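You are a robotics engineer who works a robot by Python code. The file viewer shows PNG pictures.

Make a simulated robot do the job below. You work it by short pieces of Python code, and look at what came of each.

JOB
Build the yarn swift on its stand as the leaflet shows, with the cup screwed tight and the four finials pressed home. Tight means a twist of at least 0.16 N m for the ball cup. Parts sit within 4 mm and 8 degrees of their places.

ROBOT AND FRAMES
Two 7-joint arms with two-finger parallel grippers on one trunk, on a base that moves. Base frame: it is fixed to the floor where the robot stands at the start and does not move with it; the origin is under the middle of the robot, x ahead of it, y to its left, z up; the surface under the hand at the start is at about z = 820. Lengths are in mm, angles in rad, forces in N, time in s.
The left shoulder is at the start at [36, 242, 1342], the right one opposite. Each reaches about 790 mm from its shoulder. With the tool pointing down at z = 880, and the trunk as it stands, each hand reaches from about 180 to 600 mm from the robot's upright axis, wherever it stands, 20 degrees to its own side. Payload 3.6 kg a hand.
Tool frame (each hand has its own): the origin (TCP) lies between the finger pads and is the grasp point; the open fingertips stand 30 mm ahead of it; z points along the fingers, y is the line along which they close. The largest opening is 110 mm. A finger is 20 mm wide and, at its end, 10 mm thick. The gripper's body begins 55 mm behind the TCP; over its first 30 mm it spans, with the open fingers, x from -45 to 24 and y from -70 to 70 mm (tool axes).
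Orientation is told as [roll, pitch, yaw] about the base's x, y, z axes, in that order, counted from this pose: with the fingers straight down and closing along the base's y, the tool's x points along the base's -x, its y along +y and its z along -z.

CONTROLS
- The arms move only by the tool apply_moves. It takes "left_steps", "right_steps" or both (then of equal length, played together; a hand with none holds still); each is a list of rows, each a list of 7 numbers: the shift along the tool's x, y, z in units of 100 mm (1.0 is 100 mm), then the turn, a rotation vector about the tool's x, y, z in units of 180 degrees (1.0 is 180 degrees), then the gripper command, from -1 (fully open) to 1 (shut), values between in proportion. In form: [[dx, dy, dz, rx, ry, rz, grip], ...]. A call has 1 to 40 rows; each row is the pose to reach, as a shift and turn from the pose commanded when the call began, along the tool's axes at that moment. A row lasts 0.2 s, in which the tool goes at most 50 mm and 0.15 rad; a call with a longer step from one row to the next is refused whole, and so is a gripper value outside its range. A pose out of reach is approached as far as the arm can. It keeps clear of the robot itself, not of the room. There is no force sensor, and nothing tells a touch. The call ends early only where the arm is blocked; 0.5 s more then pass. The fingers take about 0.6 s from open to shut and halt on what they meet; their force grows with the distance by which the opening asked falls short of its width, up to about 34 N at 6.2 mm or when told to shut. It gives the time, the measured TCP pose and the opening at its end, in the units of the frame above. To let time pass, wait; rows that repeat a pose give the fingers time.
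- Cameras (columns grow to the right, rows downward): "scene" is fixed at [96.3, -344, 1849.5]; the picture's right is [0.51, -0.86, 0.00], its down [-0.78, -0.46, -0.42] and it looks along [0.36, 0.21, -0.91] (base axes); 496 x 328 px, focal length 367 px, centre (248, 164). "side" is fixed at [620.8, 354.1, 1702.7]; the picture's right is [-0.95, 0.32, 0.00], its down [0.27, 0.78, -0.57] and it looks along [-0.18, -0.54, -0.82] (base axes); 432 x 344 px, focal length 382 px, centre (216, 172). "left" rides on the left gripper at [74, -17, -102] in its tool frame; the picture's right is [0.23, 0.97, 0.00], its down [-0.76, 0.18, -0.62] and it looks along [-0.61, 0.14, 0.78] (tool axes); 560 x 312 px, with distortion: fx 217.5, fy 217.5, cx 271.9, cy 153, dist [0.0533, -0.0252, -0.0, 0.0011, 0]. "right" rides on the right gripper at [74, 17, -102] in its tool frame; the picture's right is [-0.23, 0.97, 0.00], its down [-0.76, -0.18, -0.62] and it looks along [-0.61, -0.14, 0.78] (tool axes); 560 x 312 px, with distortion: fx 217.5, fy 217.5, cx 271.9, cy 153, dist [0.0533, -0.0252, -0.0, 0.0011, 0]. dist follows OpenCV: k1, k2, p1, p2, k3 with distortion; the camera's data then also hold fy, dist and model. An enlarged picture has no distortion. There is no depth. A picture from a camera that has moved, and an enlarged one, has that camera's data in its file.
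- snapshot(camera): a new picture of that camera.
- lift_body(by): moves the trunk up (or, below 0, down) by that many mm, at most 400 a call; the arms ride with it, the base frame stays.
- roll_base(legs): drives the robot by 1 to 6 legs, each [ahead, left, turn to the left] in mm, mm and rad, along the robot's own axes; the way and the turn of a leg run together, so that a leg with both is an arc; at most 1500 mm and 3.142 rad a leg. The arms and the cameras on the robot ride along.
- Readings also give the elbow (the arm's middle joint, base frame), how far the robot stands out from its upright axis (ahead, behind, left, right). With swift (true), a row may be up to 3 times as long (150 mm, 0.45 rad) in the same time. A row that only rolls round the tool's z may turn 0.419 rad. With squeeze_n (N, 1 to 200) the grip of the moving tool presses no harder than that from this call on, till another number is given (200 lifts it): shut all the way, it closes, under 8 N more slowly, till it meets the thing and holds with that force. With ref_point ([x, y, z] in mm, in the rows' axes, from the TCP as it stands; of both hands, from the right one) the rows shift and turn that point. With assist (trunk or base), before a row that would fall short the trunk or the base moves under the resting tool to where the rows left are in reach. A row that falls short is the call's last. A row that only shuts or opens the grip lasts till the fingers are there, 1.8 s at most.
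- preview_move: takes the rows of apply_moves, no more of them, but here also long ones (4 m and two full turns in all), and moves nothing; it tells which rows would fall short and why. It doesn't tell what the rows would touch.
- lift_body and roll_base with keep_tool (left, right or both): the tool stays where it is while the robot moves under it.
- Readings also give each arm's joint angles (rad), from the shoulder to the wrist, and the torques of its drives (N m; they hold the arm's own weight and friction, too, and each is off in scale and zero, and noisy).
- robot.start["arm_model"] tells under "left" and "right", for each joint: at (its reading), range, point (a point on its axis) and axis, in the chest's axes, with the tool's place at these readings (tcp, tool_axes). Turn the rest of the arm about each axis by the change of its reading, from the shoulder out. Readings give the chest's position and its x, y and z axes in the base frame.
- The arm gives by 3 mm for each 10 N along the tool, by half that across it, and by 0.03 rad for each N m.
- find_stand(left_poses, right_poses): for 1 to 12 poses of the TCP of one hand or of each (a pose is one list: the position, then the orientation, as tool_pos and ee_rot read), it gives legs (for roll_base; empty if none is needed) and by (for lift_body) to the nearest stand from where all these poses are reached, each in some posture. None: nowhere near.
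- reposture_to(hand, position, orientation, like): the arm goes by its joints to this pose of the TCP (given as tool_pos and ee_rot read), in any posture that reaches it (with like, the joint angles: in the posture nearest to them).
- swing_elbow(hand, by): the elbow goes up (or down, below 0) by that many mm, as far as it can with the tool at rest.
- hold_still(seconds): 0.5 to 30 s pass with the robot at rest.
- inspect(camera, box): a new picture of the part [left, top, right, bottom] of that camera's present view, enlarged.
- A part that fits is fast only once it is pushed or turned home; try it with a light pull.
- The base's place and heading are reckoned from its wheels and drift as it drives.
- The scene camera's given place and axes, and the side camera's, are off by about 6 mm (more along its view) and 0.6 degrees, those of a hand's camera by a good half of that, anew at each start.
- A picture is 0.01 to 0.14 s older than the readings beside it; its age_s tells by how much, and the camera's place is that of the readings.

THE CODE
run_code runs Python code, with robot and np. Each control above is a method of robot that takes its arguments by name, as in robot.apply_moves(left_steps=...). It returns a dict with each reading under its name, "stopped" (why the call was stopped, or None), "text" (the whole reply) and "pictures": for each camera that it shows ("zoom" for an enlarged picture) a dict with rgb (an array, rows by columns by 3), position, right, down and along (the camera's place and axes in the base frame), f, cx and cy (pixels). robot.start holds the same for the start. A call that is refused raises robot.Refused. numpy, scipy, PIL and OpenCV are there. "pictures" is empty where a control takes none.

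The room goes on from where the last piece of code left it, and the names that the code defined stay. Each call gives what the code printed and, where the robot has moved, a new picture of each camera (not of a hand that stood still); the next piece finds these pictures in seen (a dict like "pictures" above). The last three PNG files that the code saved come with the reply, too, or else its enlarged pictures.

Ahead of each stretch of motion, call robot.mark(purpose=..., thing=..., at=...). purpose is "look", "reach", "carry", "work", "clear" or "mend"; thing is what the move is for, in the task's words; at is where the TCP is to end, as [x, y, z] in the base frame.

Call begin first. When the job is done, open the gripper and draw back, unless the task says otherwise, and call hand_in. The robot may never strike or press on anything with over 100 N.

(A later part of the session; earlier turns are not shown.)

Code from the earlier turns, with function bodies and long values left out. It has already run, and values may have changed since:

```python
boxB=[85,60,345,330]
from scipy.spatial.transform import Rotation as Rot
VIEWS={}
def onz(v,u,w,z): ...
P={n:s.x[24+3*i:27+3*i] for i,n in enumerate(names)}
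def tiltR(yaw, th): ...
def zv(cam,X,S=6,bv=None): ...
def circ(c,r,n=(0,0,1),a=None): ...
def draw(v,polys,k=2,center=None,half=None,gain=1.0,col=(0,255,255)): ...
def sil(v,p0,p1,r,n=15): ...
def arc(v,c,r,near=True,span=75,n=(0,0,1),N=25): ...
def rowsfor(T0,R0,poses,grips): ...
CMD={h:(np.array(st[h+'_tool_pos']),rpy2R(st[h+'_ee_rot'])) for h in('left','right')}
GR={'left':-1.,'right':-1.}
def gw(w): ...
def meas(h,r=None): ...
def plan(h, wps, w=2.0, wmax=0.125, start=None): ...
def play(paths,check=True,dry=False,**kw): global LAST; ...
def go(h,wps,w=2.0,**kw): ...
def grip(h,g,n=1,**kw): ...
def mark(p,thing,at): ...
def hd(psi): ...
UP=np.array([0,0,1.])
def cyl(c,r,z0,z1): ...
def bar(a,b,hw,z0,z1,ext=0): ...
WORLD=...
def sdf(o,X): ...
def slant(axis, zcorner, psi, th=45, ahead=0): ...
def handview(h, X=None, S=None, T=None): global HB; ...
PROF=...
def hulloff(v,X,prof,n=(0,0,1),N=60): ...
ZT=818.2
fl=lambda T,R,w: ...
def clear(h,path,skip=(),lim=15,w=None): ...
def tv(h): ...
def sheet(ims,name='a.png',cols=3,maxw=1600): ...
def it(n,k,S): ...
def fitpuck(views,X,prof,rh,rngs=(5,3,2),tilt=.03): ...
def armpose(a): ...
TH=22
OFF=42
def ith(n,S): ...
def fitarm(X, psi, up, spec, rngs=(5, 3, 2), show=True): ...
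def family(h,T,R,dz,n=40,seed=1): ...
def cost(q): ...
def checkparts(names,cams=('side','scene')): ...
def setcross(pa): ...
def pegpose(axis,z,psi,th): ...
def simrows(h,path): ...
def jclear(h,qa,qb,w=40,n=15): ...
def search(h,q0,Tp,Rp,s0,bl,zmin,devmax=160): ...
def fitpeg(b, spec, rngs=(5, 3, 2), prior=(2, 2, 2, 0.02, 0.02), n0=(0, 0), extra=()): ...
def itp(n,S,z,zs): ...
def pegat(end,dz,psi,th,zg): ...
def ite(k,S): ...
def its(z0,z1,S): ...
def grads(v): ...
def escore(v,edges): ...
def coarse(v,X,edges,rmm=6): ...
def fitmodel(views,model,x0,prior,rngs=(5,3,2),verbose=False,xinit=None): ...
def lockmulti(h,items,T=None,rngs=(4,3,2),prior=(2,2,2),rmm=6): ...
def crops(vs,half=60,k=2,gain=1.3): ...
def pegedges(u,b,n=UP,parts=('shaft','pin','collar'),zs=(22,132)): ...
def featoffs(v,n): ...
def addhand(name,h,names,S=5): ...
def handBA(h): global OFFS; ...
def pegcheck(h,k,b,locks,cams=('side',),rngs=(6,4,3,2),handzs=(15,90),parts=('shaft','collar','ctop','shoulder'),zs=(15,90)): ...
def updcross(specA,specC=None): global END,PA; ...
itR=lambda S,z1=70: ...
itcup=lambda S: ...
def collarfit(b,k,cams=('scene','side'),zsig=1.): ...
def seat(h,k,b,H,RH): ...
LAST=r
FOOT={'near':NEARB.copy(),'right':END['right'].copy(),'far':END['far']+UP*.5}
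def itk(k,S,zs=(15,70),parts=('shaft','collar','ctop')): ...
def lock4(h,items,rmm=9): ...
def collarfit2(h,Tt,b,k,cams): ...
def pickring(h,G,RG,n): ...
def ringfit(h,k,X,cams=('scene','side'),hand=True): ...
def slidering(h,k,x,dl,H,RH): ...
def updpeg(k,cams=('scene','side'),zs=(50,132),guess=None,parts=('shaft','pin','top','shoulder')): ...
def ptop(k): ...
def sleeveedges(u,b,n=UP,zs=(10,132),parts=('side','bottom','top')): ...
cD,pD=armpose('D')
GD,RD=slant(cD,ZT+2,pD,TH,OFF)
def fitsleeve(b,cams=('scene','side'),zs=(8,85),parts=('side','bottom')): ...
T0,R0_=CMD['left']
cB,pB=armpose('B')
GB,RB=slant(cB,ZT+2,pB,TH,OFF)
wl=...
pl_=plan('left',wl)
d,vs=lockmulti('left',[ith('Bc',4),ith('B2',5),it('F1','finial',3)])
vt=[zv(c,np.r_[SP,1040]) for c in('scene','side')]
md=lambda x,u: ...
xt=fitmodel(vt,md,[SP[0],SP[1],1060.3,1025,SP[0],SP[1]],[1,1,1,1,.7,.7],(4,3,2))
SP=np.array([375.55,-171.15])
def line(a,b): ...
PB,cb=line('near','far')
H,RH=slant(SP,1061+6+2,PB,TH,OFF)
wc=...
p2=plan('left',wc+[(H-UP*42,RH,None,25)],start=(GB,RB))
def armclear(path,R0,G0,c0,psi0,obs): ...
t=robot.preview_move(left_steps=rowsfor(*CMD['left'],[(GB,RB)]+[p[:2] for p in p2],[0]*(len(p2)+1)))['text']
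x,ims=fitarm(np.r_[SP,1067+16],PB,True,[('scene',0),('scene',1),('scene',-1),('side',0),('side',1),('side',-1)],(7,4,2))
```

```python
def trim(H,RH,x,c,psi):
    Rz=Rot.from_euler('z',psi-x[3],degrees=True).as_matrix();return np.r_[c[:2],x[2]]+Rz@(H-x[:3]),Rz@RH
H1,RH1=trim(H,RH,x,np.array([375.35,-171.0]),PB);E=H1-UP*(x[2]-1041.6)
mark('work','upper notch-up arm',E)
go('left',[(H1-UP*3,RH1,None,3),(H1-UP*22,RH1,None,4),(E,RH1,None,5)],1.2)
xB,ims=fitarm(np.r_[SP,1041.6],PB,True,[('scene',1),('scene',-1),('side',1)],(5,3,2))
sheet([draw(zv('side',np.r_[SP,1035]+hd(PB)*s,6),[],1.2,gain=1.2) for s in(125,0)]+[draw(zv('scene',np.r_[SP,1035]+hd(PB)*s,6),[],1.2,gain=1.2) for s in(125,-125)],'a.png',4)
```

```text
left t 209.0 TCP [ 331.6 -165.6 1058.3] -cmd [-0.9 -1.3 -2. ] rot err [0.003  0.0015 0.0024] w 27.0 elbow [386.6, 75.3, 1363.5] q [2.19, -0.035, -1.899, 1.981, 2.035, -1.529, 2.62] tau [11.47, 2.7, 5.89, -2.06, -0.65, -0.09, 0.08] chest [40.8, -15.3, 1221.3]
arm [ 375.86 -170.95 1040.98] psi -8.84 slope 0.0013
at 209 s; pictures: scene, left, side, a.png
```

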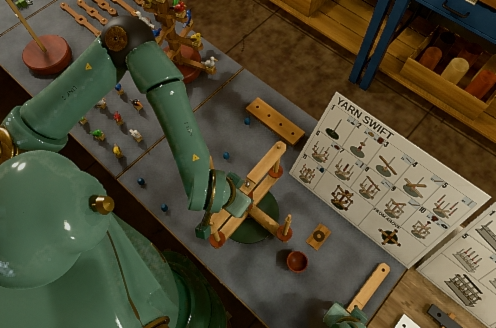

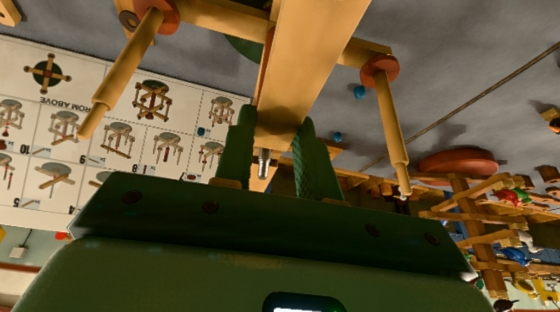

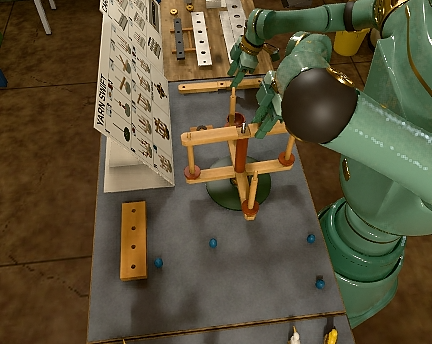

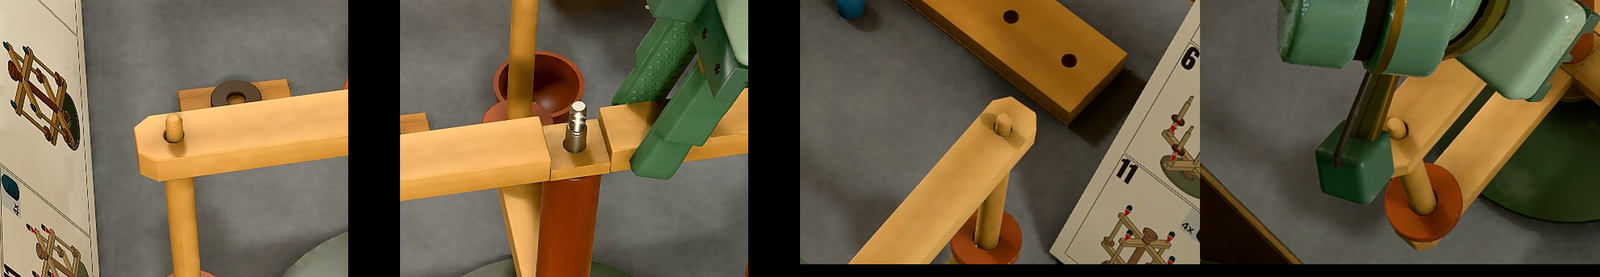

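```python
WORLD['upB']=bar(SP-125*hd(PB)[:2],SP+125*hd(PB)[:2],14,1025,1041.2,15)
d,vs=lockmulti('right',[ith('Dc',4),ith('D2',5),it('washer','washer',4)])
T0,R0_=CMD['left']
wl=[(T0-hd(PB)*8+UP*55,R0_,None,20),(np.array([400,-50,1125.]),tiltR(-15,15),None,40),(np.array([510,80,1010.]),tiltR(-20,0),gw(40),40)]
GR['left']=gw(50);pl_=plan('left',wl);GR['left']=1;clear('left',pl_,lim=25)
PD,cd=line('right','left');print(PD,cd)
H,RH=slant(SP,1061+6+2,PD,TH,OFF)
wc=[(GD+UP*45,RD,None,20),(GD+[50,10,170],tiltR(10,TH),None,40),(np.array([345,-440,1125.]),tiltR(45,TH),None,40),(H+UP*22,RH,None,36),(H,RH,None,9)]
p2=plan('right',wc+[(H-UP*42,RH,None,25)],start=(GD,RD));clear('right',p2,lim=25,w=28,skip=['armD'])
print(armclear(plan('right',wc,start=(GD,RD)),RD,GD,cD,pD,['pegL','pegR','pegN','spindle','cup','leaflet']))
play({'left':pl_,'right':[(GD,RD,0)]+p2},dry=True);sheet(crops(vs,110,1.3),'a.png',3)
```

```text
tool shift [0.15 2.89 1.5 ] raw [[-1.4, -2.6, -0.6], [-1.2, -2.6, -1.2], [0.5, -2.7, -1.8]]
left 14 rows; near: {('finger', 'upB'): (10.8, 0), ('finger', 'pegL'): (16.4, 8)} ik True q [ 1.89  0.92 -1.88  1.93  2.13 -1.66  1.5 ] elbow [ 418.  350. 1252.]
80.40698767934109 [ 374.97490226 -171.03919701 1053.26736611]
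right 23 rows; near: {('finger', 'table'): (7.5, 0), ('finger', 'spindle'): (22.3, 20), ('finger', 'upB'): (9.2, 22), ('finger', 'sleeveS'): (15.5, 22)} ik True q [ 1.1   0.44 -0.78  1.96  2.29 -2.36  0.41] elbow [ 174. -445. 1076.]
{'pegL': 13.9, 'pegR': 13.9, 'pegN': 105.5, 'spindle': 6.9, 'cup': 137.6, 'leaflet': 34.2}
24 rows: every row is in reach
at 209 s; pictures: scene, side, a.png
```

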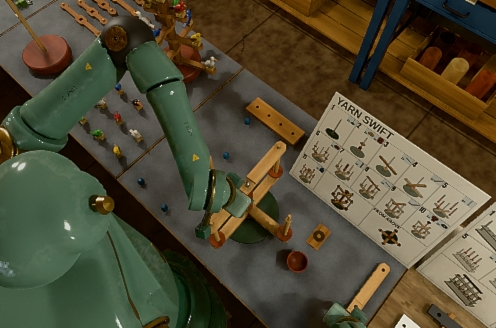

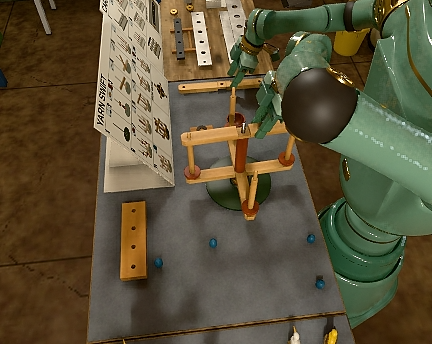

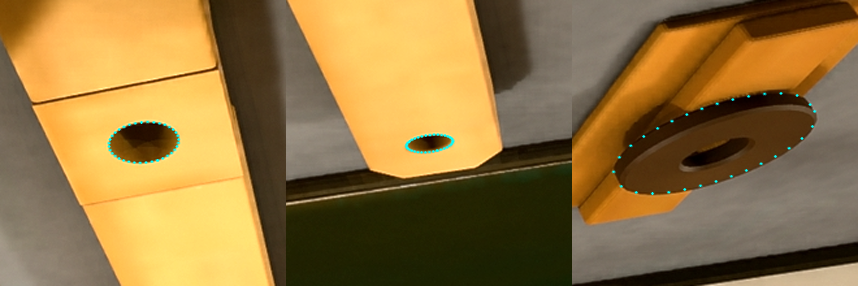

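```python
wl=[(T0-hd(PB)*8+UP*55,R0_,None,20),(np.array([425,-25,1135.]),tiltR(-15,15),None,40),(np.array([515,85,1010.]),tiltR(-20,0),gw(40),40)]
mark('clear','upper notch-up arm',wl[-1][0]);grip('left',gw(50))
CMD['right']=(CMD['right'][0]+d,Rot.from_euler('z',.004).as_matrix()@CMD['right'][1])
mark('reach','upper notch-down arm',GD)
play({'left':plan('left',wl),'right':plan('right',[(GD+[0,0,8],RD,None,6),(GD,RD,None,4)],1.0)})
grip('right',1,1,squeeze_n=200)
assert 23<LAST['right_grip_width']<30
del WORLD['armD']
ims=updpeg('right')+updpeg('left')
xB,im2=fitarm(np.r_[SP,1041.2],PB,True,[('scene',1),('scene',-1),('side',1),('side',-1)],(5,3,2))
PD,cd=line('right','left');print(PD,cd,'square to B:',xB[3]+90)
H,RH=slant(SP,1061+6+2-4,(PD+xB[3]+90)/2,TH,OFF)
wc[-2:]=[(H+UP*26,RH,None,36),(H,RH,None,9)]
mark('carry','upper notch-down arm',H);go('right',wc)
x,im3=fitarm(np.r_[SP,1063+16],PD,False,[('scene',0),('scene',1),('side',0),('side',1)],(8,4,2))
sheet(im2+im3,'a.png',8)
```

```text
left t 209.6 TCP [ 331.8 -166.  1057.9] -cmd [-0.7 -1.7 -2.4] rot err [0.003  0.0015 0.0024] w 50.2 elbow [388.3, 76.1, 1360.3] q [2.189, -0.035, -1.901, 1.977, 2.035, -1.527, 2.618] tau [11.74, 2.38, 5.59, -1.85, -0.58, -0.04, 0.09] chest [40.7, -15.3, 1221.3]
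left t 212.9 TCP [ 513.9   85.6 1008.4] -cmd [-1.1  0.6 -1.6] rot err [ 0.0019 -0.0007  0.0011] w 40.3 elbow [415.5, 355.4, 1249.8] q [1.89, 0.927, -1.892, 1.927, 2.126, -1.653, 1.475] tau [12.88, -1.22, 7.11, 0.16, -0.29, 0.28, 0.1] chest [40.8, -15.1, 1221.2]
right t 212.9 TCP [ 250.7 -532.2  851.3] -cmd [-1.  -0.1 -0.5] rot err [-0.0024 -0.0026 -0.0012] w 50.2 elbow [-106.1, -477.1, 1021.4] q [-0.017, 0.904, -0.021, 1.937, 1.265, -1.506, 0.606] tau [7.09, 10.15, 5.07, 3.35, 0.1, 0.19, -0.01] chest [40.8, -15.1, 1221.2]
right t 213.4 TCP [ 250.8 -532.3  851.2] -cmd [-0.9 -0.2 -0.6] rot err [ 0.0003 -0.0032 -0.001 ] w 27.1 elbow [-107.4, -481.0, 1023.8] q [-0.017, 0.904, -0.019, 1.937, 1.269, -1.503, 0.6] tau [5.81, 10.15, 5.29, 3.46, 0.06, 0.14, 0.0] chest [40.9, -15.1, 1221.2]
peg foot [ 354.07 -294.68  884.91] lean [0.0001 0.0006]
    right top [ 354.08 -294.57 1053.31]
peg foot [396.22 -47.04 884.84] lean [-0.0029 -0.0025]
    left top [ 395.73  -47.46 1053.24]
arm [ 375.26 -171.37 1040.67] psi -8.77 slope 0.0013
80.43337127286215 [ 374.90407042 -171.01479484 1053.27284647] square to B: 81.22510234163667
right t 218.1 TCP [ 367.7 -214.6 1095.7] -cmd [-0.8 -0.  -0.9] rot err [-0.0004 -0.0028  0.0001] w 27.1 elbow [183.2, -454.2, 1110.8] q [1.232, 0.464, -0.82, 1.946, 2.388, -2.339, 0.436] tau [15.64, 0.03, 5.46, 1.27, 0.37, 0.25, 0.03] chest [40.2, -14.8, 1221.8]
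arm [ 377.39 -173.6  1079.42] psi 80.69 slope -0.0043
at 218 s; pictures: scene, right, left, side, a.png
```

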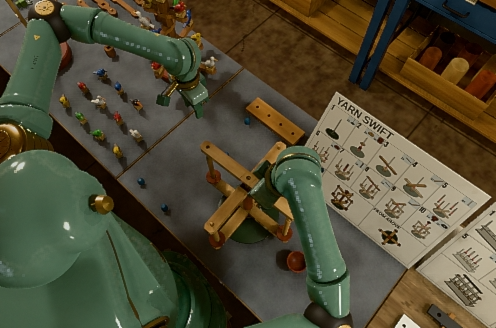

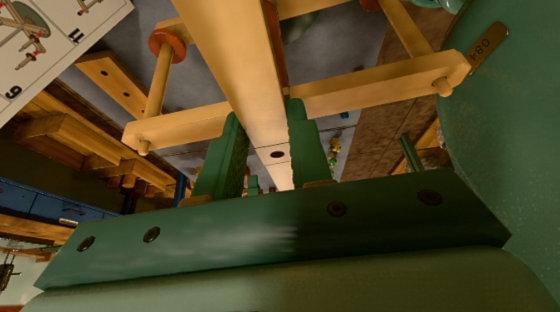

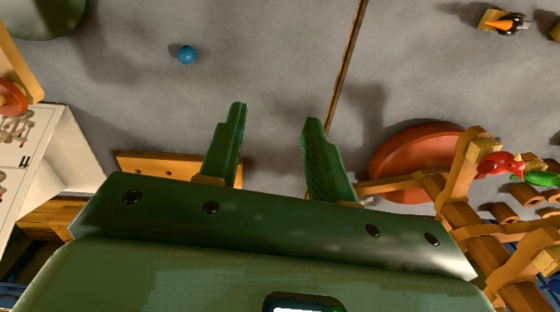

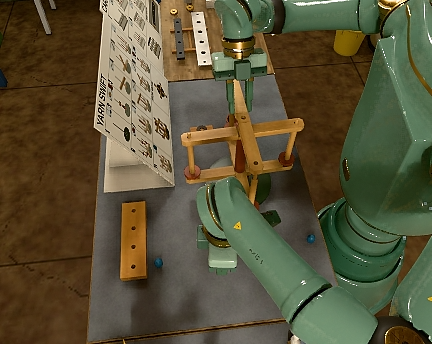

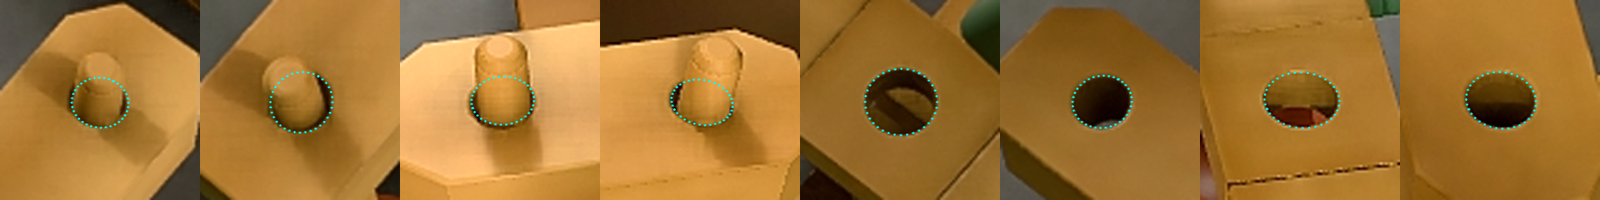

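```python
H1,RH1=trim(H,RH,x,np.array([375.25,-171.15]),80.8);E=H1-UP*(x[2]-1059)
mark('work','upper notch-down arm',E-UP*18)
go('right',[(H1-UP*3,RH1,None,3),(H1-UP*8,RH1,None,3),(E,RH1,None,4)],1.0)
x2,im3=fitarm(np.r_[SP,1059],80.8,False,[('scene',0),('scene',1),('side',0),('side',1)],(4,3,2))
xB,im2=fitarm(np.r_[SP,1041.0],PB,True,[('scene',-1),('side',1),('side',-1)],(4,3,2))
sheet(im3+im2,'a.png',8)
sheet([draw(zv('side',np.r_[SP,1045]),[],2,np.r_[SP,1045],110,1.2),draw(zv('scene',np.r_[SP,1045]),[],2,np.r_[SP,1045],110,1.4),draw(handview('right',np.r_[SP,1045],2.5),[],1.3,gain=1.3)],'b.png',3)
```

```text
right t 220.0 TCP [ 365.4 -212.6 1076.3] -cmd [-1.1 -0.5  0.2] rot err [-0.0004 -0.0028 -0.0018] w 27.1 elbow [176.9, -449.5, 1093.9] q [1.164, 0.452, -0.805, 1.965, 2.335, -2.347, 0.426] tau [14.77, -0.02, 5.58, 1.42, 0.33, 0.21, -0.06] chest [41.7, -13.7, 1221.6]
arm [ 375.27 -170.89 1058.77] psi 80.73 slope -0.0049
arm [ 375.49 -171.32 1040.83] psi -8.7 slope 0.0031
at 220 s; pictures: scene, right, side, a.png, b.png
```

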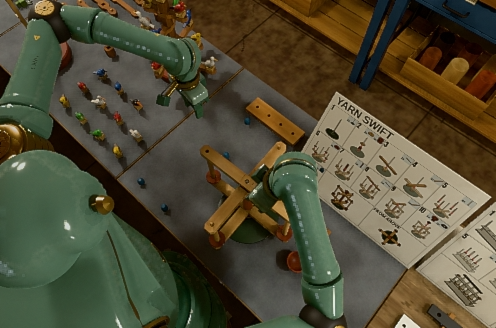

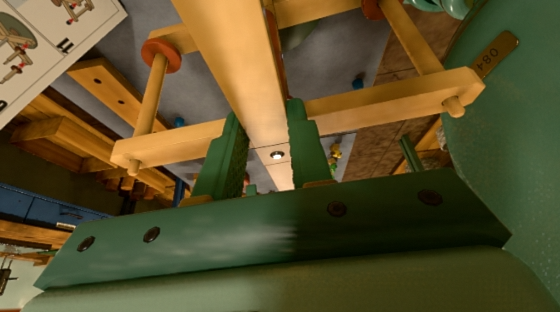

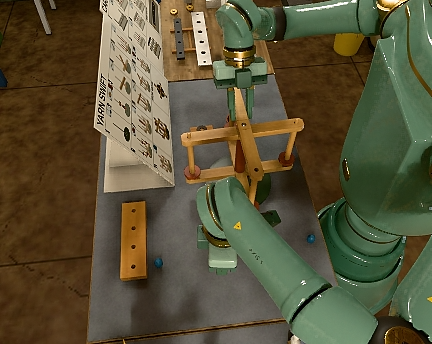

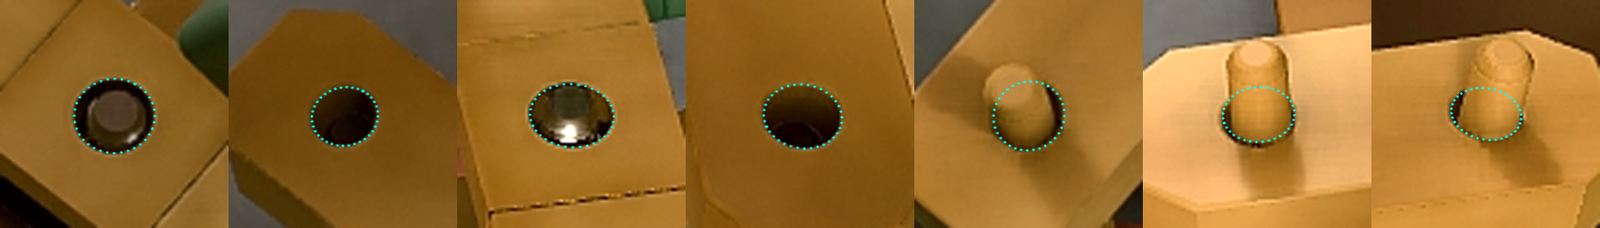

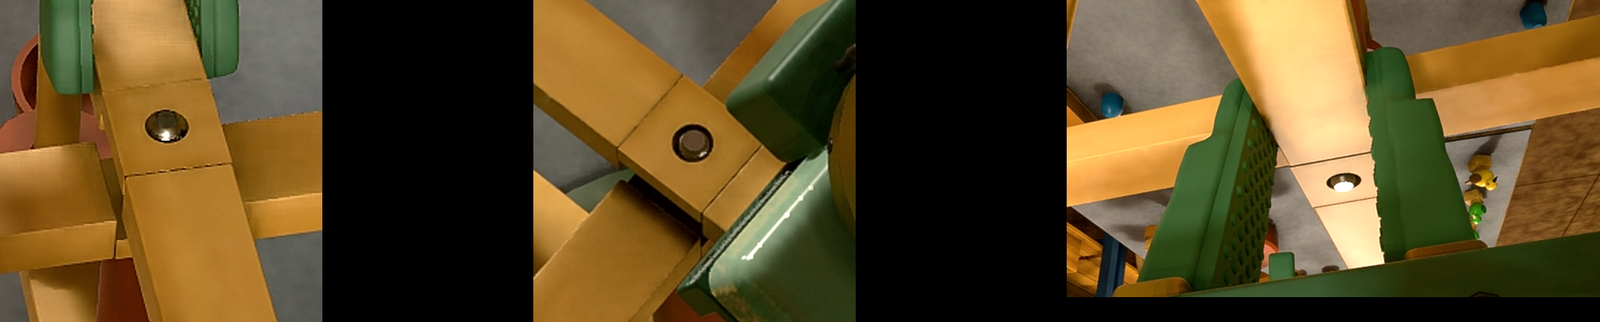

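```python
H2,RH2=trim(E,RH1,x2,np.array([375.33,-171.28]),80.95);E2=H2-UP*(x2[2]-1041.0)
go('right',[(H2-UP*1,RH2,None,2),(H2-UP*5,RH2,None,2),(E2,RH2,None,4)],1.0)
xD,im3=fitarm(np.r_[SP,1041],80.9,False,[('scene',1),('side',1)],(4,3,2))
sheet([draw(zv('side',np.r_[SP,1041]),[],2,np.r_[SP,1041],110,1.2),draw(zv('scene',np.r_[SP,1041]),[],2,np.r_[SP,1041],110,1.4),draw(zv('side',np.r_[SP,1041]+hd(81)*125),[],2,np.r_[SP,1041]+hd(81)*125,110,1.2),draw(zv('scene',np.r_[SP,1041]-hd(81)*125),[],2,np.r_[SP,1041]-hd(81)*125,110,1.4)],'a.png',4)
```

```text
right t 221.8 TCP [ 365.7 -212.8 1057.5] -cmd [-1.  -0.3 -0.9] rot err [ 0.0017 -0.0021  0.0018] w 27.1 elbow [172.7, -446.0, 1076.8] q [1.112, 0.45, -0.798, 1.969, 2.286, -2.342, 0.387] tau [14.64, 1.04, 5.53, 2.1, 0.34, 0.3, -0.05] chest [41.7, -13.6, 1221.6]
arm [ 375.34 -171.56 1040.94] psi 81.22 slope -0.0013
at 222 s; pictures: scene, right, side, a.png
```

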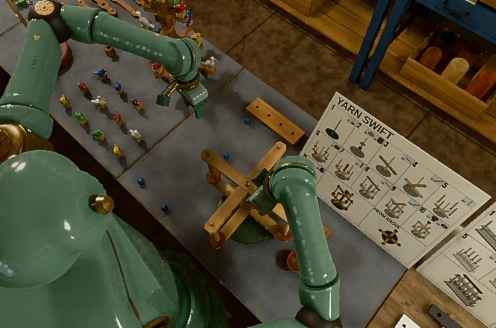

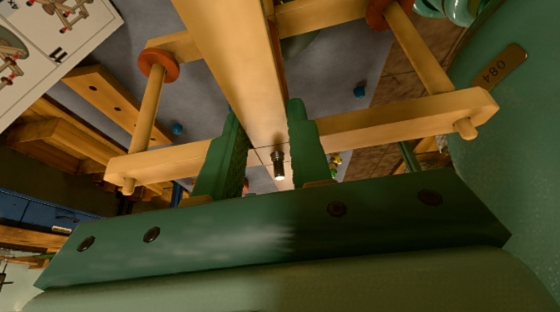

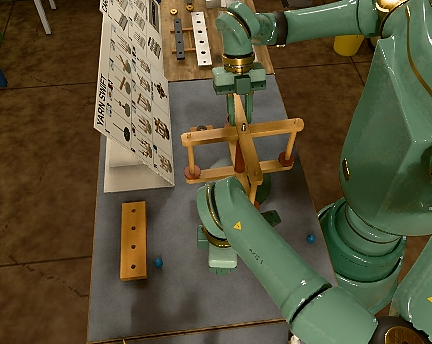

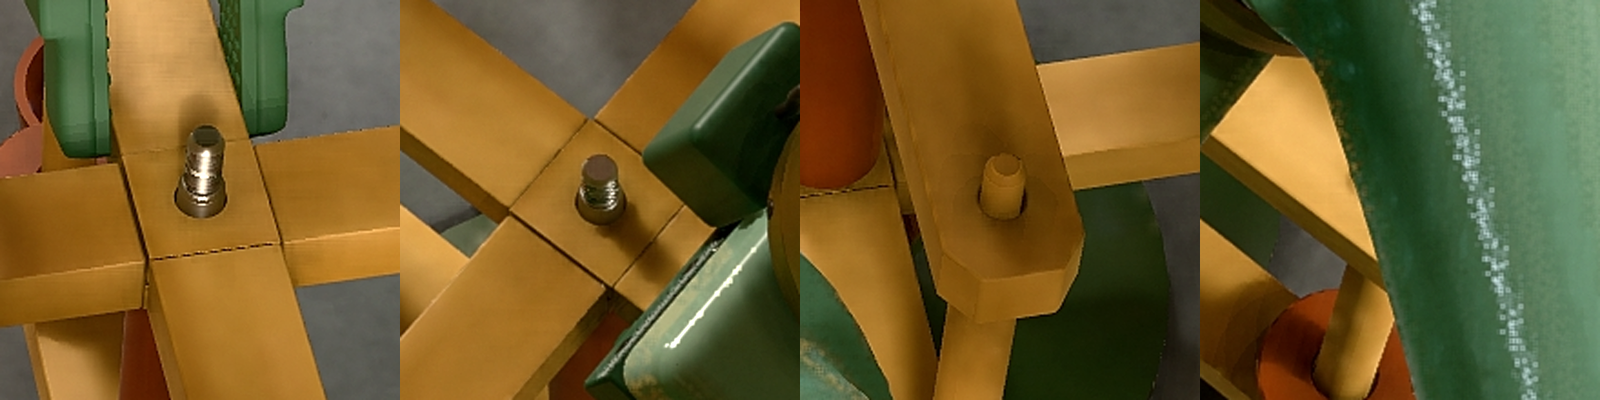

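```python
WORLD['upD']=bar(SP-125*hd(81)[:2],SP+125*hd(81)[:2],14,1025,1041.2,15)
for k in FOOT: WORLD['ring'+k]=cyl(FOOT[k],21,897,906)
cs=[onz(VIEWS['sd'],boxB[0]+u/6,boxB[1]+w/6,821) for u,w in[(629,404),(765,392),(774,452),(637,464)]];print(np.round(cs,1))
dd=cs[0]-cs[1]+cs[3]-cs[2];print('holder heading',np.degrees(np.arctan2(dd[1],dd[0])))
W=P['washer'].copy();print(W)
T0,R0_=CMD['right']
for psi in(-15,0,10):
    RW=tiltR(psi,0);GW=np.r_[W[:2],W[2]-3-2+30];print(psi,end=' ');clear('right',[(GW+UP*z,RW,gw(48)) for z in(240,200,160,120,80,40,0)],lim=35)
for th in(0,12):
    Rk=tiltR(72,th);Gk=np.r_[P['cup'][:2],853.5]-Rk@[0,0,21];print('cup',th,end=' ');clear('right',[(Gk+UP*z,Rk,gw(72)) for z in(240,200,160,120,80,40,0)],lim=35)
```

```text
[[ 445.4 -405.7  821. ]
 [ 377.2 -391.3  821. ]
 [ 385.6 -352.   821. ]
 [ 452.9 -366.4  821. ]]
holder heading -11.97056765655356
[ 414.82327846 -378.8961698   829.83654009]
-15 right 7 rows; near: {('cam', 'pegR'): (17.7, 6), ('cam', 'upD'): (10.2, 4), ('bracket', 'pegR'): (30.7, 6), ('bracket', 'upD'): (23.2, 4), ('wrist', 'pegR'): (28.8, 6), ('wrist', 'upD'): (14.3, 6), ('finger', 'washer'): (5.6, 6), ('finger', 'table'): (6.6, 6), ('forearm', 'upD'): (28.8, 6)} ik True q [ 1.04  0.58 -1.12  1.44  1.64 -1.89  1.26] elbow [ 139. -465. 1064.]
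0 right 7 rows; near: {('body', 'upD'): (23.9, 3), ('cam', 'upD'): (31.6, 4), ('wrist', 'pegR'): (28.8, 6), ('wrist', 'upD'): (14.3, 6), ('finger', 'washer'): (2.0, 6), ('finger', 'table'): (6.6, 6), ('body', 'lowC'): (35.0, 6), ('body', 'ringright'): (22.3, 6), ('forearm', 'upD'): (28.2, 6)} ik True q [ 1.    0.56 -1.05  1.44  1.63 -1.94  1.  ] elbow [ 137. -460. 1055.]
10 right 7 rows; near: {('body', 'upD'): (16.6, 4), ('body', 'pegR'): (31.0, 6), ('wrist', 'pegR'): (28.8, 6), ('wrist', 'upD'): (14.3, 6), ('finger', 'washer'): (-1.2, 6), ('finger', 'table'): (6.6, 6), ('body', 'lowC'): (30.3, 6), ('body', 'ringright'): (17.4, 6), ('forearm', 'upD'): (27.7, 6)} ik True q [ 0.97  0.55 -1.    1.44  1.61 -1.97  0.83] elbow [ 136. -456. 1049.]
cup 0 right 7 rows; near: {('body', 'pegR'): (20.3, 4), ('body', 'upD'): (11.4, 4), ('flange', 'pegR'): (26.2, 5), ('flange', 'upD'): (15.4, 5), ('finger', 'cup'): (8.0, 6), ('wrist', 'pegR'): (0.5, 6), ('wrist', 'upD'): (-7.8, 6), ('finger', 'washer'): (26.4, 6), ('finger', 'table'): (26.3, 6), ('body', 'ringright'): (31.2, 6), ('forearm', 'pegR'): (19.2, 6), ('forearm', 'upD'): (12.0, 6)} ik True q [ 0.53  0.56 -0.55  1.94  1.74 -2.53  0.1 ] elbow [  49. -436.  980.]
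cup 12 right 7 rows; near: {('body', 'upD'): (29.4, 4), ('finger', 'cup'): (8.0, 6), ('finger', 'washer'): (25.6, 6), ('finger', 'table'): (24.4, 6), ('wrist', 'upD'): (32.9, 6)} ik True q [ 0.45  0.57 -0.38  1.92  1.75 -2.34 -0.14] elbow [  27. -435.  974.]
at 222 s; pictures: none, as the robot has not moved
```

```python
RW=tiltR(-5,0);GW=np.r_[W[:2],W[2]-3-2+30]
wr=[(T0-hd(81)*8+UP*55,R0_,None,20),(np.array([395,-340,1120.]),tiltR(40,12),gw(48),38),(GW+[10,-22,160],RW,None,38),(GW+UP*45,RW,None,32),(GW+UP*20,RW,None,15)]
GR['right']=gw(50);pr=plan('right',wr);GR['right']=1;clear('right',pr,lim=25)
mark('clear','upper notch-down arm',wr[0][0]);grip('right',gw(50))
mark('reach','washer',GW);go('right',wr)
def washedges(v,X): return [X+hulloff(v,X,PROF['washer']),circ(X,5.9)]
d,vs=lockmulti('right',[(W,3.5,lambda v:washedges(v,W))],prior=(1.5,1.5,1))
u=zv('side',W)
sheet([draw(vs[0],vs[0]['edges'],1.5,gain=1.3),draw(u,fl(CMD['right'][0]+d,CMD['right'][1],48)+[circ(W,16)],1.4,gain=1.3)],'a.png',2)
```

```text
right 23 rows; near: {('finger', 'sleeveS'): (22.2, 0), ('finger', 'upB'): (8.5, 0), ('finger', 'upD'): (8.7, 0), ('wrist', 'upD'): (16.4, 22), ('finger', 'washer'): (16.2, 22)} ik True q [ 1.06  0.59 -1.09  1.48  1.69 -1.96  1.13] elbow [ 140. -468. 1069.]
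right t 222.3 TCP [ 366.2 -213.  1057.1] -cmd [-0.5 -0.5 -1.3] rot err [ 0.002  -0.0003  0.0026] w 50.2 elbow [172.7, -446.0, 1076.8] q [1.11, 0.449, -0.798, 1.965, 2.285, -2.342, 0.384] tau [14.62, 0.44, 5.17, 1.79, 0.38, 0.18, -0.01] chest [41.6, -13.6, 1221.6]
right t 227.5 TCP [ 414.5 -379.6  873.4] -cmd [-0.3 -0.7 -1.4] rot err [-0.0003 -0.004   0.0013] w 48.4 elbow [137.7, -467.9, 1067.6] q [1.045, 0.581, -1.075, 1.477, 1.681, -1.969, 1.129] tau [15.66, 2.7, 5.73, 2.62, 0.23, -0.01, -0.02] chest [40.9, -14.7, 1222.5]
  tool shift [ 0.65  0.05 -0.38] raw [[-0.4, 0.1, -0.2]]
at 228 s; pictures: scene, right, side, a.png
```

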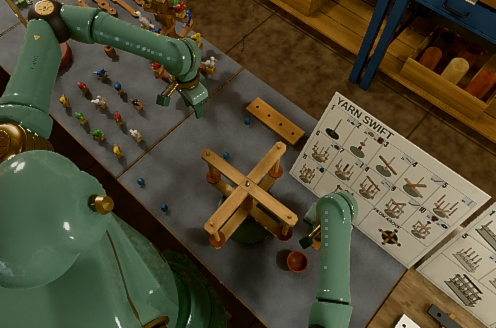

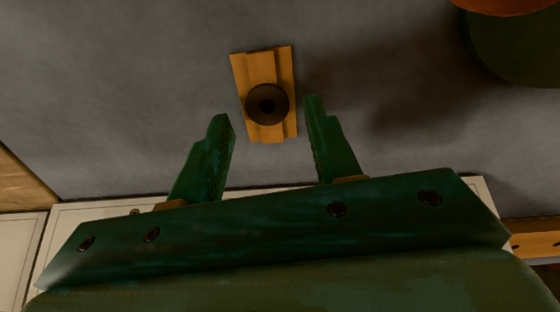

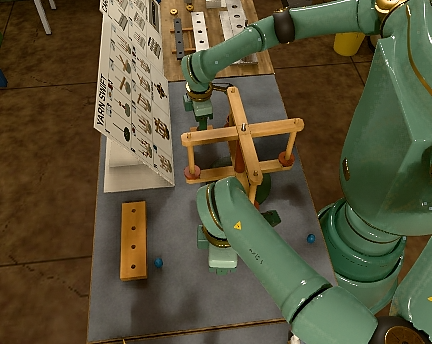

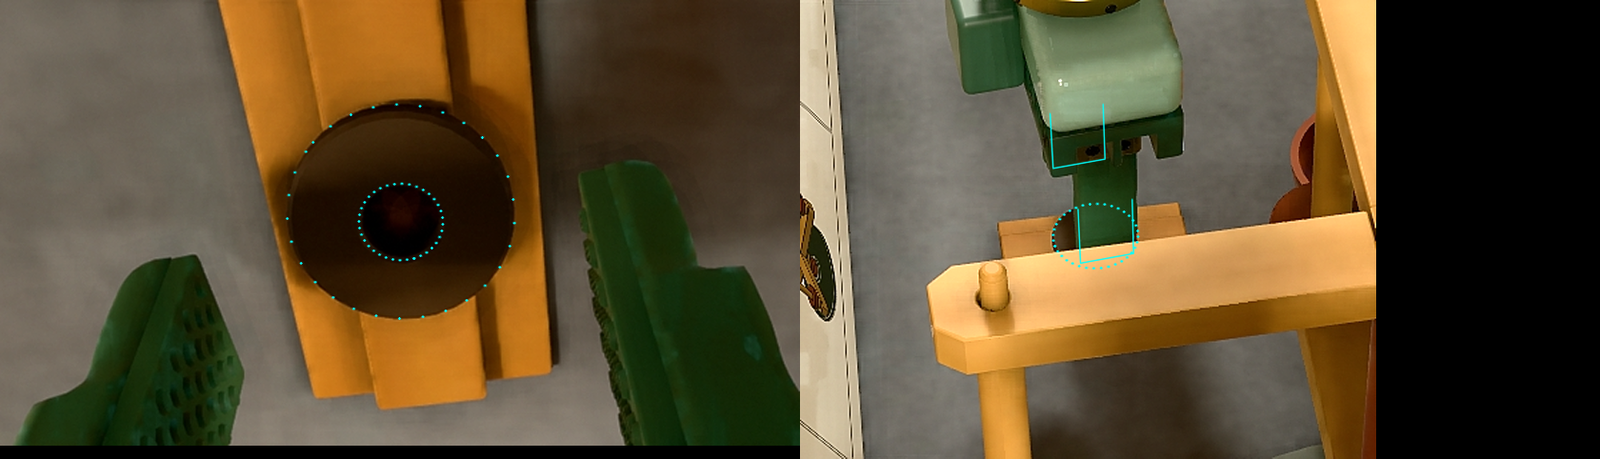

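```python
import inspect as _I
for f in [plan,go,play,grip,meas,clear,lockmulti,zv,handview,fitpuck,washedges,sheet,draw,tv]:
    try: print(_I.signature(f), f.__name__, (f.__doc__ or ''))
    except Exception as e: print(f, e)
print(CMD['right'], GW, d, GR)
print(meas('right'))
print(list(WORLD.keys()))
print(PROF)
print(LAST.keys() if hasattr(LAST,'keys') else LAST)
```

```text
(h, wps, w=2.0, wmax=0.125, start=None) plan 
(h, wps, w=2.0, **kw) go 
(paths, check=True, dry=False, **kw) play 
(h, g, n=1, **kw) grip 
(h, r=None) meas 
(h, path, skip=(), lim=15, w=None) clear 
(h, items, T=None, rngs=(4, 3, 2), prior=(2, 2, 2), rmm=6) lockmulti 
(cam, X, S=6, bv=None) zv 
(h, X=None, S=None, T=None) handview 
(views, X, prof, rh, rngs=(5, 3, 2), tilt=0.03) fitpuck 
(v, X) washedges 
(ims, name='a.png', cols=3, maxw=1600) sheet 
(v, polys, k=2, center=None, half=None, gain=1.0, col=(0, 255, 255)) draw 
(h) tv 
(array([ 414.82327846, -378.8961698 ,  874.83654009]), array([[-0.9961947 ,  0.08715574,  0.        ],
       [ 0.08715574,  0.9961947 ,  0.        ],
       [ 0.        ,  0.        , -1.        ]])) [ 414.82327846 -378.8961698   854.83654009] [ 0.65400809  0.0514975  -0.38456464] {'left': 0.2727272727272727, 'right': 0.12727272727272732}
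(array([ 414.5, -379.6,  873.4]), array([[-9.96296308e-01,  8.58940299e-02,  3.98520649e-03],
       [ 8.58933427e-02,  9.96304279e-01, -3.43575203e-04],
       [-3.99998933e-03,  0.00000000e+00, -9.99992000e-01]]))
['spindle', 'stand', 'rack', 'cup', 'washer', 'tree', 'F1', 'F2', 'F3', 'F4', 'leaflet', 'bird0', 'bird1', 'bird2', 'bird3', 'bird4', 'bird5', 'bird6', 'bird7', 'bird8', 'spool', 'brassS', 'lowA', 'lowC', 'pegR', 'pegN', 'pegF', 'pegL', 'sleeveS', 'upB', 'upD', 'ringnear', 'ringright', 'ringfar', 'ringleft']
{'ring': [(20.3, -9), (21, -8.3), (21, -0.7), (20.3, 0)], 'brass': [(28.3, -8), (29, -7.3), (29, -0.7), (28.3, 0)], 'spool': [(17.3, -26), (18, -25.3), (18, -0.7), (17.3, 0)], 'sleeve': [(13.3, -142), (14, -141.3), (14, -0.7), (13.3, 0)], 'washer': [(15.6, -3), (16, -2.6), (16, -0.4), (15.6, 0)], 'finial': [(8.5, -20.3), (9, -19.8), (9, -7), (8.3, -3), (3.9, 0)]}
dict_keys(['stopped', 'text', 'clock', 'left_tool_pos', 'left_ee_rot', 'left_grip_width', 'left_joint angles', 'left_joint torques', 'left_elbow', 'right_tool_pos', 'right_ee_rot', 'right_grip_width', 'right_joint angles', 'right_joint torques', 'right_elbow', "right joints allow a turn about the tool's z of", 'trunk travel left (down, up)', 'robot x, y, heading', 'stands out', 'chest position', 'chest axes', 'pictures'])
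at 228 s; pictures: none, as the robot has not moved
```

```python
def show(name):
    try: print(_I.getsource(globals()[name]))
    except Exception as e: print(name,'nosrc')
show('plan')
print(LAST['text'])
sc=robot.snapshot(camera='scene')['pictures']['scene']
sd=robot.snapshot(camera='side')['pictures']['side']
rh=robot.snapshot(camera='right')['pictures']['right']
from PIL import Image
sheet([Image.fromarray(x['rgb']).resize((x['rgb'].shape[1]*3//2,x['rgb'].shape[0]*3//2),Image.LANCZOS) for x in (sc,sd,rh)],'a.png',2)
print(SP,P['washer'],P['cup'])
print(WORLD['cup'] if not hasattr(WORLD['cup'],'shape') else WORLD['cup'].shape)
```

```text
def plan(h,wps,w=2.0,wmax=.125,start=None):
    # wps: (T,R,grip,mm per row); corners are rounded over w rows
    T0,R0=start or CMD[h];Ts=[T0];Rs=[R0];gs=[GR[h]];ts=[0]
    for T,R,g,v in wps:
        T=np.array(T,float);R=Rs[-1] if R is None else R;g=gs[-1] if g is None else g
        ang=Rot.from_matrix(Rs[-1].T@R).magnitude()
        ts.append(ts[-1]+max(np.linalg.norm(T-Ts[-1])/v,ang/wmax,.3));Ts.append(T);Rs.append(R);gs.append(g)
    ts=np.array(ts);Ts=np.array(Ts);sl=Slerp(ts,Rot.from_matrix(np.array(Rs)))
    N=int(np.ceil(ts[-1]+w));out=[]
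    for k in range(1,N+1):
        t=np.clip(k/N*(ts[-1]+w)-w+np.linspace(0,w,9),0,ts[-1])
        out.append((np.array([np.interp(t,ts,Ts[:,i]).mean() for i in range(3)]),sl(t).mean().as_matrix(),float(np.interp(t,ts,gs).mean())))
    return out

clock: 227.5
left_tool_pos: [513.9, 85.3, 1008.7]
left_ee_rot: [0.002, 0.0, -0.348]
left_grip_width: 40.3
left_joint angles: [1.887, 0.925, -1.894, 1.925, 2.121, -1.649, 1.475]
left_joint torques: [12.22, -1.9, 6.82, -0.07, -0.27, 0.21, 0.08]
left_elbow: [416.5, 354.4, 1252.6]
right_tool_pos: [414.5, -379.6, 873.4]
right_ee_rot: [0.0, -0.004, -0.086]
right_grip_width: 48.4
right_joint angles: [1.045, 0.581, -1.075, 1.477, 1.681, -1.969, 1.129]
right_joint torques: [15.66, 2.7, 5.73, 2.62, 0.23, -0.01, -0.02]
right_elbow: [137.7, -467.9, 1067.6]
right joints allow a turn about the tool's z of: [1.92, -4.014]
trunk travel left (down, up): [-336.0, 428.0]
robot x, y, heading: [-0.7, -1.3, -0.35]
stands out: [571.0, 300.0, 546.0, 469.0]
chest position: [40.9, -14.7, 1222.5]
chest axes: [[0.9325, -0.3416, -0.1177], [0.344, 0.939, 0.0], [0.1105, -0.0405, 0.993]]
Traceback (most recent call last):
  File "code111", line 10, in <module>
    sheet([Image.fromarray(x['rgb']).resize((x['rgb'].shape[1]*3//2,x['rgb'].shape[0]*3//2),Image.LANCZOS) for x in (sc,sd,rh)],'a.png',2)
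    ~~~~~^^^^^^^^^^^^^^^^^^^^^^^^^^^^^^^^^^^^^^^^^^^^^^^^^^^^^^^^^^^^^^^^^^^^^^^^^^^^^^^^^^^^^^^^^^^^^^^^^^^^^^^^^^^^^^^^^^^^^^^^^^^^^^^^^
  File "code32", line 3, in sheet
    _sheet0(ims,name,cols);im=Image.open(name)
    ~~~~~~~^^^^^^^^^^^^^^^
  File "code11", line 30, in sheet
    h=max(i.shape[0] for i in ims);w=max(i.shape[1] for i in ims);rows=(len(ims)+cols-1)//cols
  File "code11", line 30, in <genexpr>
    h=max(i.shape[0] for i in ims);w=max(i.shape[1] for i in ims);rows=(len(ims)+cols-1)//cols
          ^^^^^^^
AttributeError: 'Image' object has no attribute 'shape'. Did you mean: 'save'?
at 228 s; pictures: none, as the robot has not moved
```

```python
import cv2
def big(x,k=1.6): return cv2.resize(x['rgb'],None,fx=k,fy=k,interpolation=cv2.INTER_CUBIC)
sheet([big(x) for x in (sc,sd,rh)],'a.png',2)
print(SP,P['washer'],P['cup'])
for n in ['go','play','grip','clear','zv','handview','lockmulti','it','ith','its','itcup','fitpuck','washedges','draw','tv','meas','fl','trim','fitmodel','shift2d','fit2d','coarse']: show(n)
```

```text
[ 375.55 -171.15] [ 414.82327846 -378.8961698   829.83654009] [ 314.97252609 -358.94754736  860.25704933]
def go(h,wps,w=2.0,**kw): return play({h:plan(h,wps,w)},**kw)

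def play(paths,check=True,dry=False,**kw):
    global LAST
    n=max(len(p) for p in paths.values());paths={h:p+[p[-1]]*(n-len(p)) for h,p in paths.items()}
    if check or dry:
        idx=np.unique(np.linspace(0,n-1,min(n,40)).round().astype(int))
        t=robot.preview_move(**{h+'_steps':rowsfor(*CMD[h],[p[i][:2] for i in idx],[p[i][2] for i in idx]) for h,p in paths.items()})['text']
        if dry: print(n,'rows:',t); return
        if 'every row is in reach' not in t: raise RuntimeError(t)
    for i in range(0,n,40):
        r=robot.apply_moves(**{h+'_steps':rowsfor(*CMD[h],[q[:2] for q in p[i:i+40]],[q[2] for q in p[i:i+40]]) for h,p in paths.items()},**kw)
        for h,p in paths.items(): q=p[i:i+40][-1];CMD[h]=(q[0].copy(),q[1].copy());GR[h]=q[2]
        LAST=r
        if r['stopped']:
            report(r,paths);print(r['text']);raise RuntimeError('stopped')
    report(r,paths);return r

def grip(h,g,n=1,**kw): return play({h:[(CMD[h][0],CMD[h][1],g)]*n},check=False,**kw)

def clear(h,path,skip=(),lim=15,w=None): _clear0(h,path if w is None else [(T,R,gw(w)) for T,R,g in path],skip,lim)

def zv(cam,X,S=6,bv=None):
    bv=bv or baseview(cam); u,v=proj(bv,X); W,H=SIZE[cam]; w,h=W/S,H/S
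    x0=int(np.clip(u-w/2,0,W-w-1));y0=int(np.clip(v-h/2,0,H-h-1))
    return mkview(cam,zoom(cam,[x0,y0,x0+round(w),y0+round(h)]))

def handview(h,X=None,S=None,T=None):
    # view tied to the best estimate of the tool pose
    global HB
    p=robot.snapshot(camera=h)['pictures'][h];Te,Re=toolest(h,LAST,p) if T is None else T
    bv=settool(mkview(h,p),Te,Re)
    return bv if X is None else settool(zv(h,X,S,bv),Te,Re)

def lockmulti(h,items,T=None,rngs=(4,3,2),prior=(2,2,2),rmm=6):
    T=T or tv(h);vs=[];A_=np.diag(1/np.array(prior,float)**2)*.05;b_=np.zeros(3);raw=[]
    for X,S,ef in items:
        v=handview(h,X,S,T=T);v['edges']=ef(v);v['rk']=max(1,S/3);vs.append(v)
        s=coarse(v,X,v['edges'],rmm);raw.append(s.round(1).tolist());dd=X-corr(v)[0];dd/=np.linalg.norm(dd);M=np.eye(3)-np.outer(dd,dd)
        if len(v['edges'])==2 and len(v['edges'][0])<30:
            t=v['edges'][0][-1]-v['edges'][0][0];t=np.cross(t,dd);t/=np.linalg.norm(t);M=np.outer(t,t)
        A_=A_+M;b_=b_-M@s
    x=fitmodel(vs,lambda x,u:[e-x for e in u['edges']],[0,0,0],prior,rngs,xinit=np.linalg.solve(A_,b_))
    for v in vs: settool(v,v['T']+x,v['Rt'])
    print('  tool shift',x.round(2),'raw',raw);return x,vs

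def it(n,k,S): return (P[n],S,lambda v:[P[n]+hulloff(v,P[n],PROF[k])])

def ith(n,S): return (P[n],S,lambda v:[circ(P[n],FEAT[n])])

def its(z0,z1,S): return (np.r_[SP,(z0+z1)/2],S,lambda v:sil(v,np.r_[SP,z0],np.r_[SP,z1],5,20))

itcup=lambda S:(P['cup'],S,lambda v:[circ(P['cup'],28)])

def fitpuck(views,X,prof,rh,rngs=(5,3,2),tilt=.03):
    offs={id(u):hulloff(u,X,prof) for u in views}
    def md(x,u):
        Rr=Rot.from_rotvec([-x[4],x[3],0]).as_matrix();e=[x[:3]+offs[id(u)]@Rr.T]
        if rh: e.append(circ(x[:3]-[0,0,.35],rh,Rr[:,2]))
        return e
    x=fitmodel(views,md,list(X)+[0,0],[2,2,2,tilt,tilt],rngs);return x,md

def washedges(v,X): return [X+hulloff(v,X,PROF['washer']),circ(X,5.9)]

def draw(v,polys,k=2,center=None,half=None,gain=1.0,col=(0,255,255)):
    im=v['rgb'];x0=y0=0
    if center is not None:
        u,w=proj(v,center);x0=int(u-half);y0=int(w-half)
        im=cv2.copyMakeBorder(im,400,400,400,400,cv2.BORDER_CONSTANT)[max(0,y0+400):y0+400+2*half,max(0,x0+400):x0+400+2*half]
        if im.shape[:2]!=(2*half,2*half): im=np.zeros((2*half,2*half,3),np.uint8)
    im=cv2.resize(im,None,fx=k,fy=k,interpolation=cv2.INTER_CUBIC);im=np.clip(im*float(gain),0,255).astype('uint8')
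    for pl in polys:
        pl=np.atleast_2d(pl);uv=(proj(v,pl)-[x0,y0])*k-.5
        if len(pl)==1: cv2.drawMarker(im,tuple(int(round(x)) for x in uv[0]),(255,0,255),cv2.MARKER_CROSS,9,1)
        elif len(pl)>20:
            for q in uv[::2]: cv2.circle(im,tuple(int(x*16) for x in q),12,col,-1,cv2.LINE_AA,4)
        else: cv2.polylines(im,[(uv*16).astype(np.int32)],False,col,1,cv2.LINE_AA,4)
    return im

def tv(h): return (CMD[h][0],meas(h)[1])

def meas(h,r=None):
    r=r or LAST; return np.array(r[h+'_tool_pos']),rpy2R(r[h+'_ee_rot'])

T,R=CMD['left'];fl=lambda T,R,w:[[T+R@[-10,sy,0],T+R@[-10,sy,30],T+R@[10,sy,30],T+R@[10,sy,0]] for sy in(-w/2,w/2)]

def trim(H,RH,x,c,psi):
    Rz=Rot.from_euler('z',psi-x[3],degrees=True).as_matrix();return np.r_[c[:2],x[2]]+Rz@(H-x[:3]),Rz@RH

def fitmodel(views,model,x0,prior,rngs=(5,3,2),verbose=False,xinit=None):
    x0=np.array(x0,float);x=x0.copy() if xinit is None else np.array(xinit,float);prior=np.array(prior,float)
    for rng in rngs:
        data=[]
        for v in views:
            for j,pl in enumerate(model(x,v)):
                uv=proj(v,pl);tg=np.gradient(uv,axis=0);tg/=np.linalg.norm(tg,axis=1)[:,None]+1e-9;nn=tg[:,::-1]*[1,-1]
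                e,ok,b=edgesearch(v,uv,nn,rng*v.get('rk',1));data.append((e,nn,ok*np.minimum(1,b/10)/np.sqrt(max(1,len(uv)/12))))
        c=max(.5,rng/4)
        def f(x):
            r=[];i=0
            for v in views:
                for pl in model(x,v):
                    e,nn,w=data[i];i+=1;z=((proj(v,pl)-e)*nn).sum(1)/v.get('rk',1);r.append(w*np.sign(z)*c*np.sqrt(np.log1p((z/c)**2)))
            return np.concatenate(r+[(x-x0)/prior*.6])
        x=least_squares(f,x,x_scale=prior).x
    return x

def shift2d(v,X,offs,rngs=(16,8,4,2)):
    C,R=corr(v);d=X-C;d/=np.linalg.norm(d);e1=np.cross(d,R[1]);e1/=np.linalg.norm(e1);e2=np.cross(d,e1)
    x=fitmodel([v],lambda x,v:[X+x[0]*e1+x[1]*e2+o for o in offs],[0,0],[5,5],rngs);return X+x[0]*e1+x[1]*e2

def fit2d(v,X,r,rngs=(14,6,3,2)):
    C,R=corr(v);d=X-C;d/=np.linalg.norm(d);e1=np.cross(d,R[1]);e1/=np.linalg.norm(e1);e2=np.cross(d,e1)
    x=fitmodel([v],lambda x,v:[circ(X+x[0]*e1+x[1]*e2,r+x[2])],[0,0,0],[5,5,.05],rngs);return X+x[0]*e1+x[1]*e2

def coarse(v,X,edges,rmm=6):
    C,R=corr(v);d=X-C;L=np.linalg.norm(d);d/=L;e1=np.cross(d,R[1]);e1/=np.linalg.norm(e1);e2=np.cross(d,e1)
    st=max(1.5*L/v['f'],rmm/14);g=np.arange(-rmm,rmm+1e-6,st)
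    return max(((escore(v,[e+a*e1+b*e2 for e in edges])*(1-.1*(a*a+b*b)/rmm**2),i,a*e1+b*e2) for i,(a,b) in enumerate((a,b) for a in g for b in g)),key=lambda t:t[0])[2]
at 228 s; pictures: a.png
```

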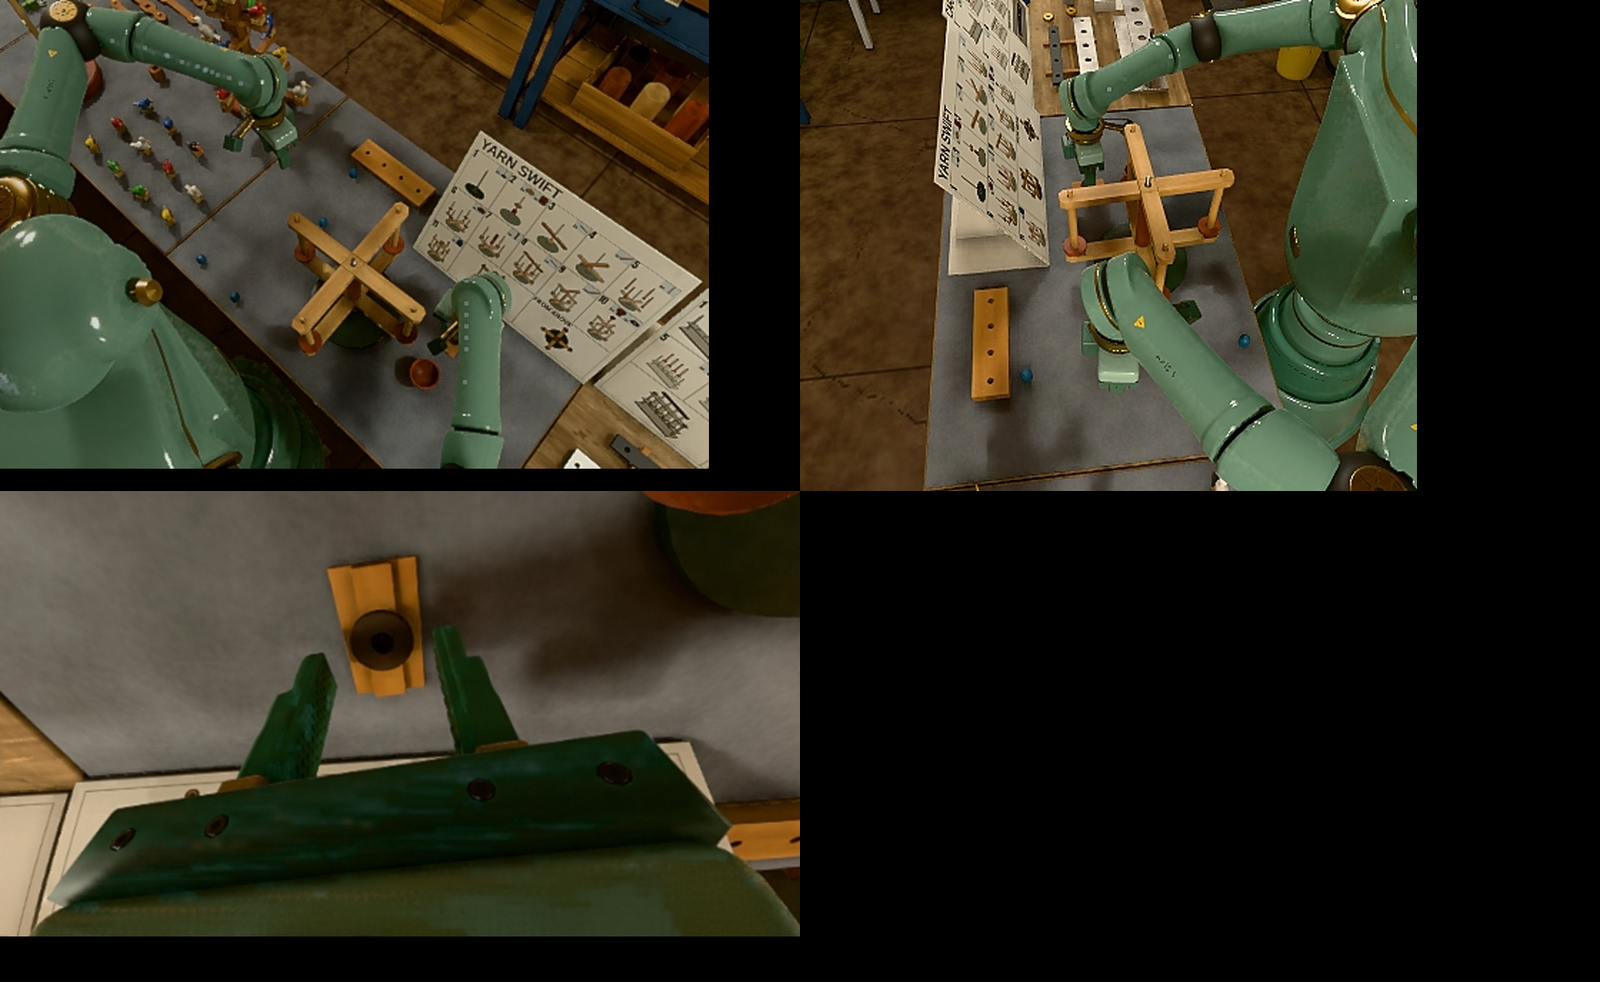

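```python
CMD['right']=(CMD['right'][0]+np.array([0.5,0.0,-0.8]),CMD['right'][1])
mark('reach','washer',GW)
go('right',[(GW,RW,gw(42),9)],w=1.5)
grip('right',1,1,squeeze_n=20)
print(LAST['right_grip_width'])
v=handview('right',P['washer'],3,T=tv('right'))
sheet([draw(v,washedges(v,P['washer']),2)],'a.png',1)
```

```text
right t 228.6 TCP [ 413.7 -379.1  855.1] -cmd [-1.1 -0.2  0.3] rot err [-0.0002 -0.002   0.0013] w 42.5 elbow [138.7, -465.1, 1057.7] q [1.014, 0.567, -1.075, 1.443, 1.628, -1.922, 1.086] tau [16.09, 1.85, 5.56, 2.29, 0.15, 0.02, -0.05] chest [40.9, -14.7, 1222.5]
right t 229.5 TCP [ 413.4 -379.2  854.7] -cmd [-1.4 -0.3 -0.1] rot err [0.0001 0.001  0.0013] w 31.0 elbow [138.7, -465.1, 1057.7] q [1.014, 0.567, -1.075, 1.442, 1.63, -1.922, 1.086] tau [15.73, 1.81, 5.57, 2.52, 0.2, -0.01, -0.03] chest [40.9, -14.7, 1222.5]
31.0
at 230 s; pictures: scene, right, side, a.png
```

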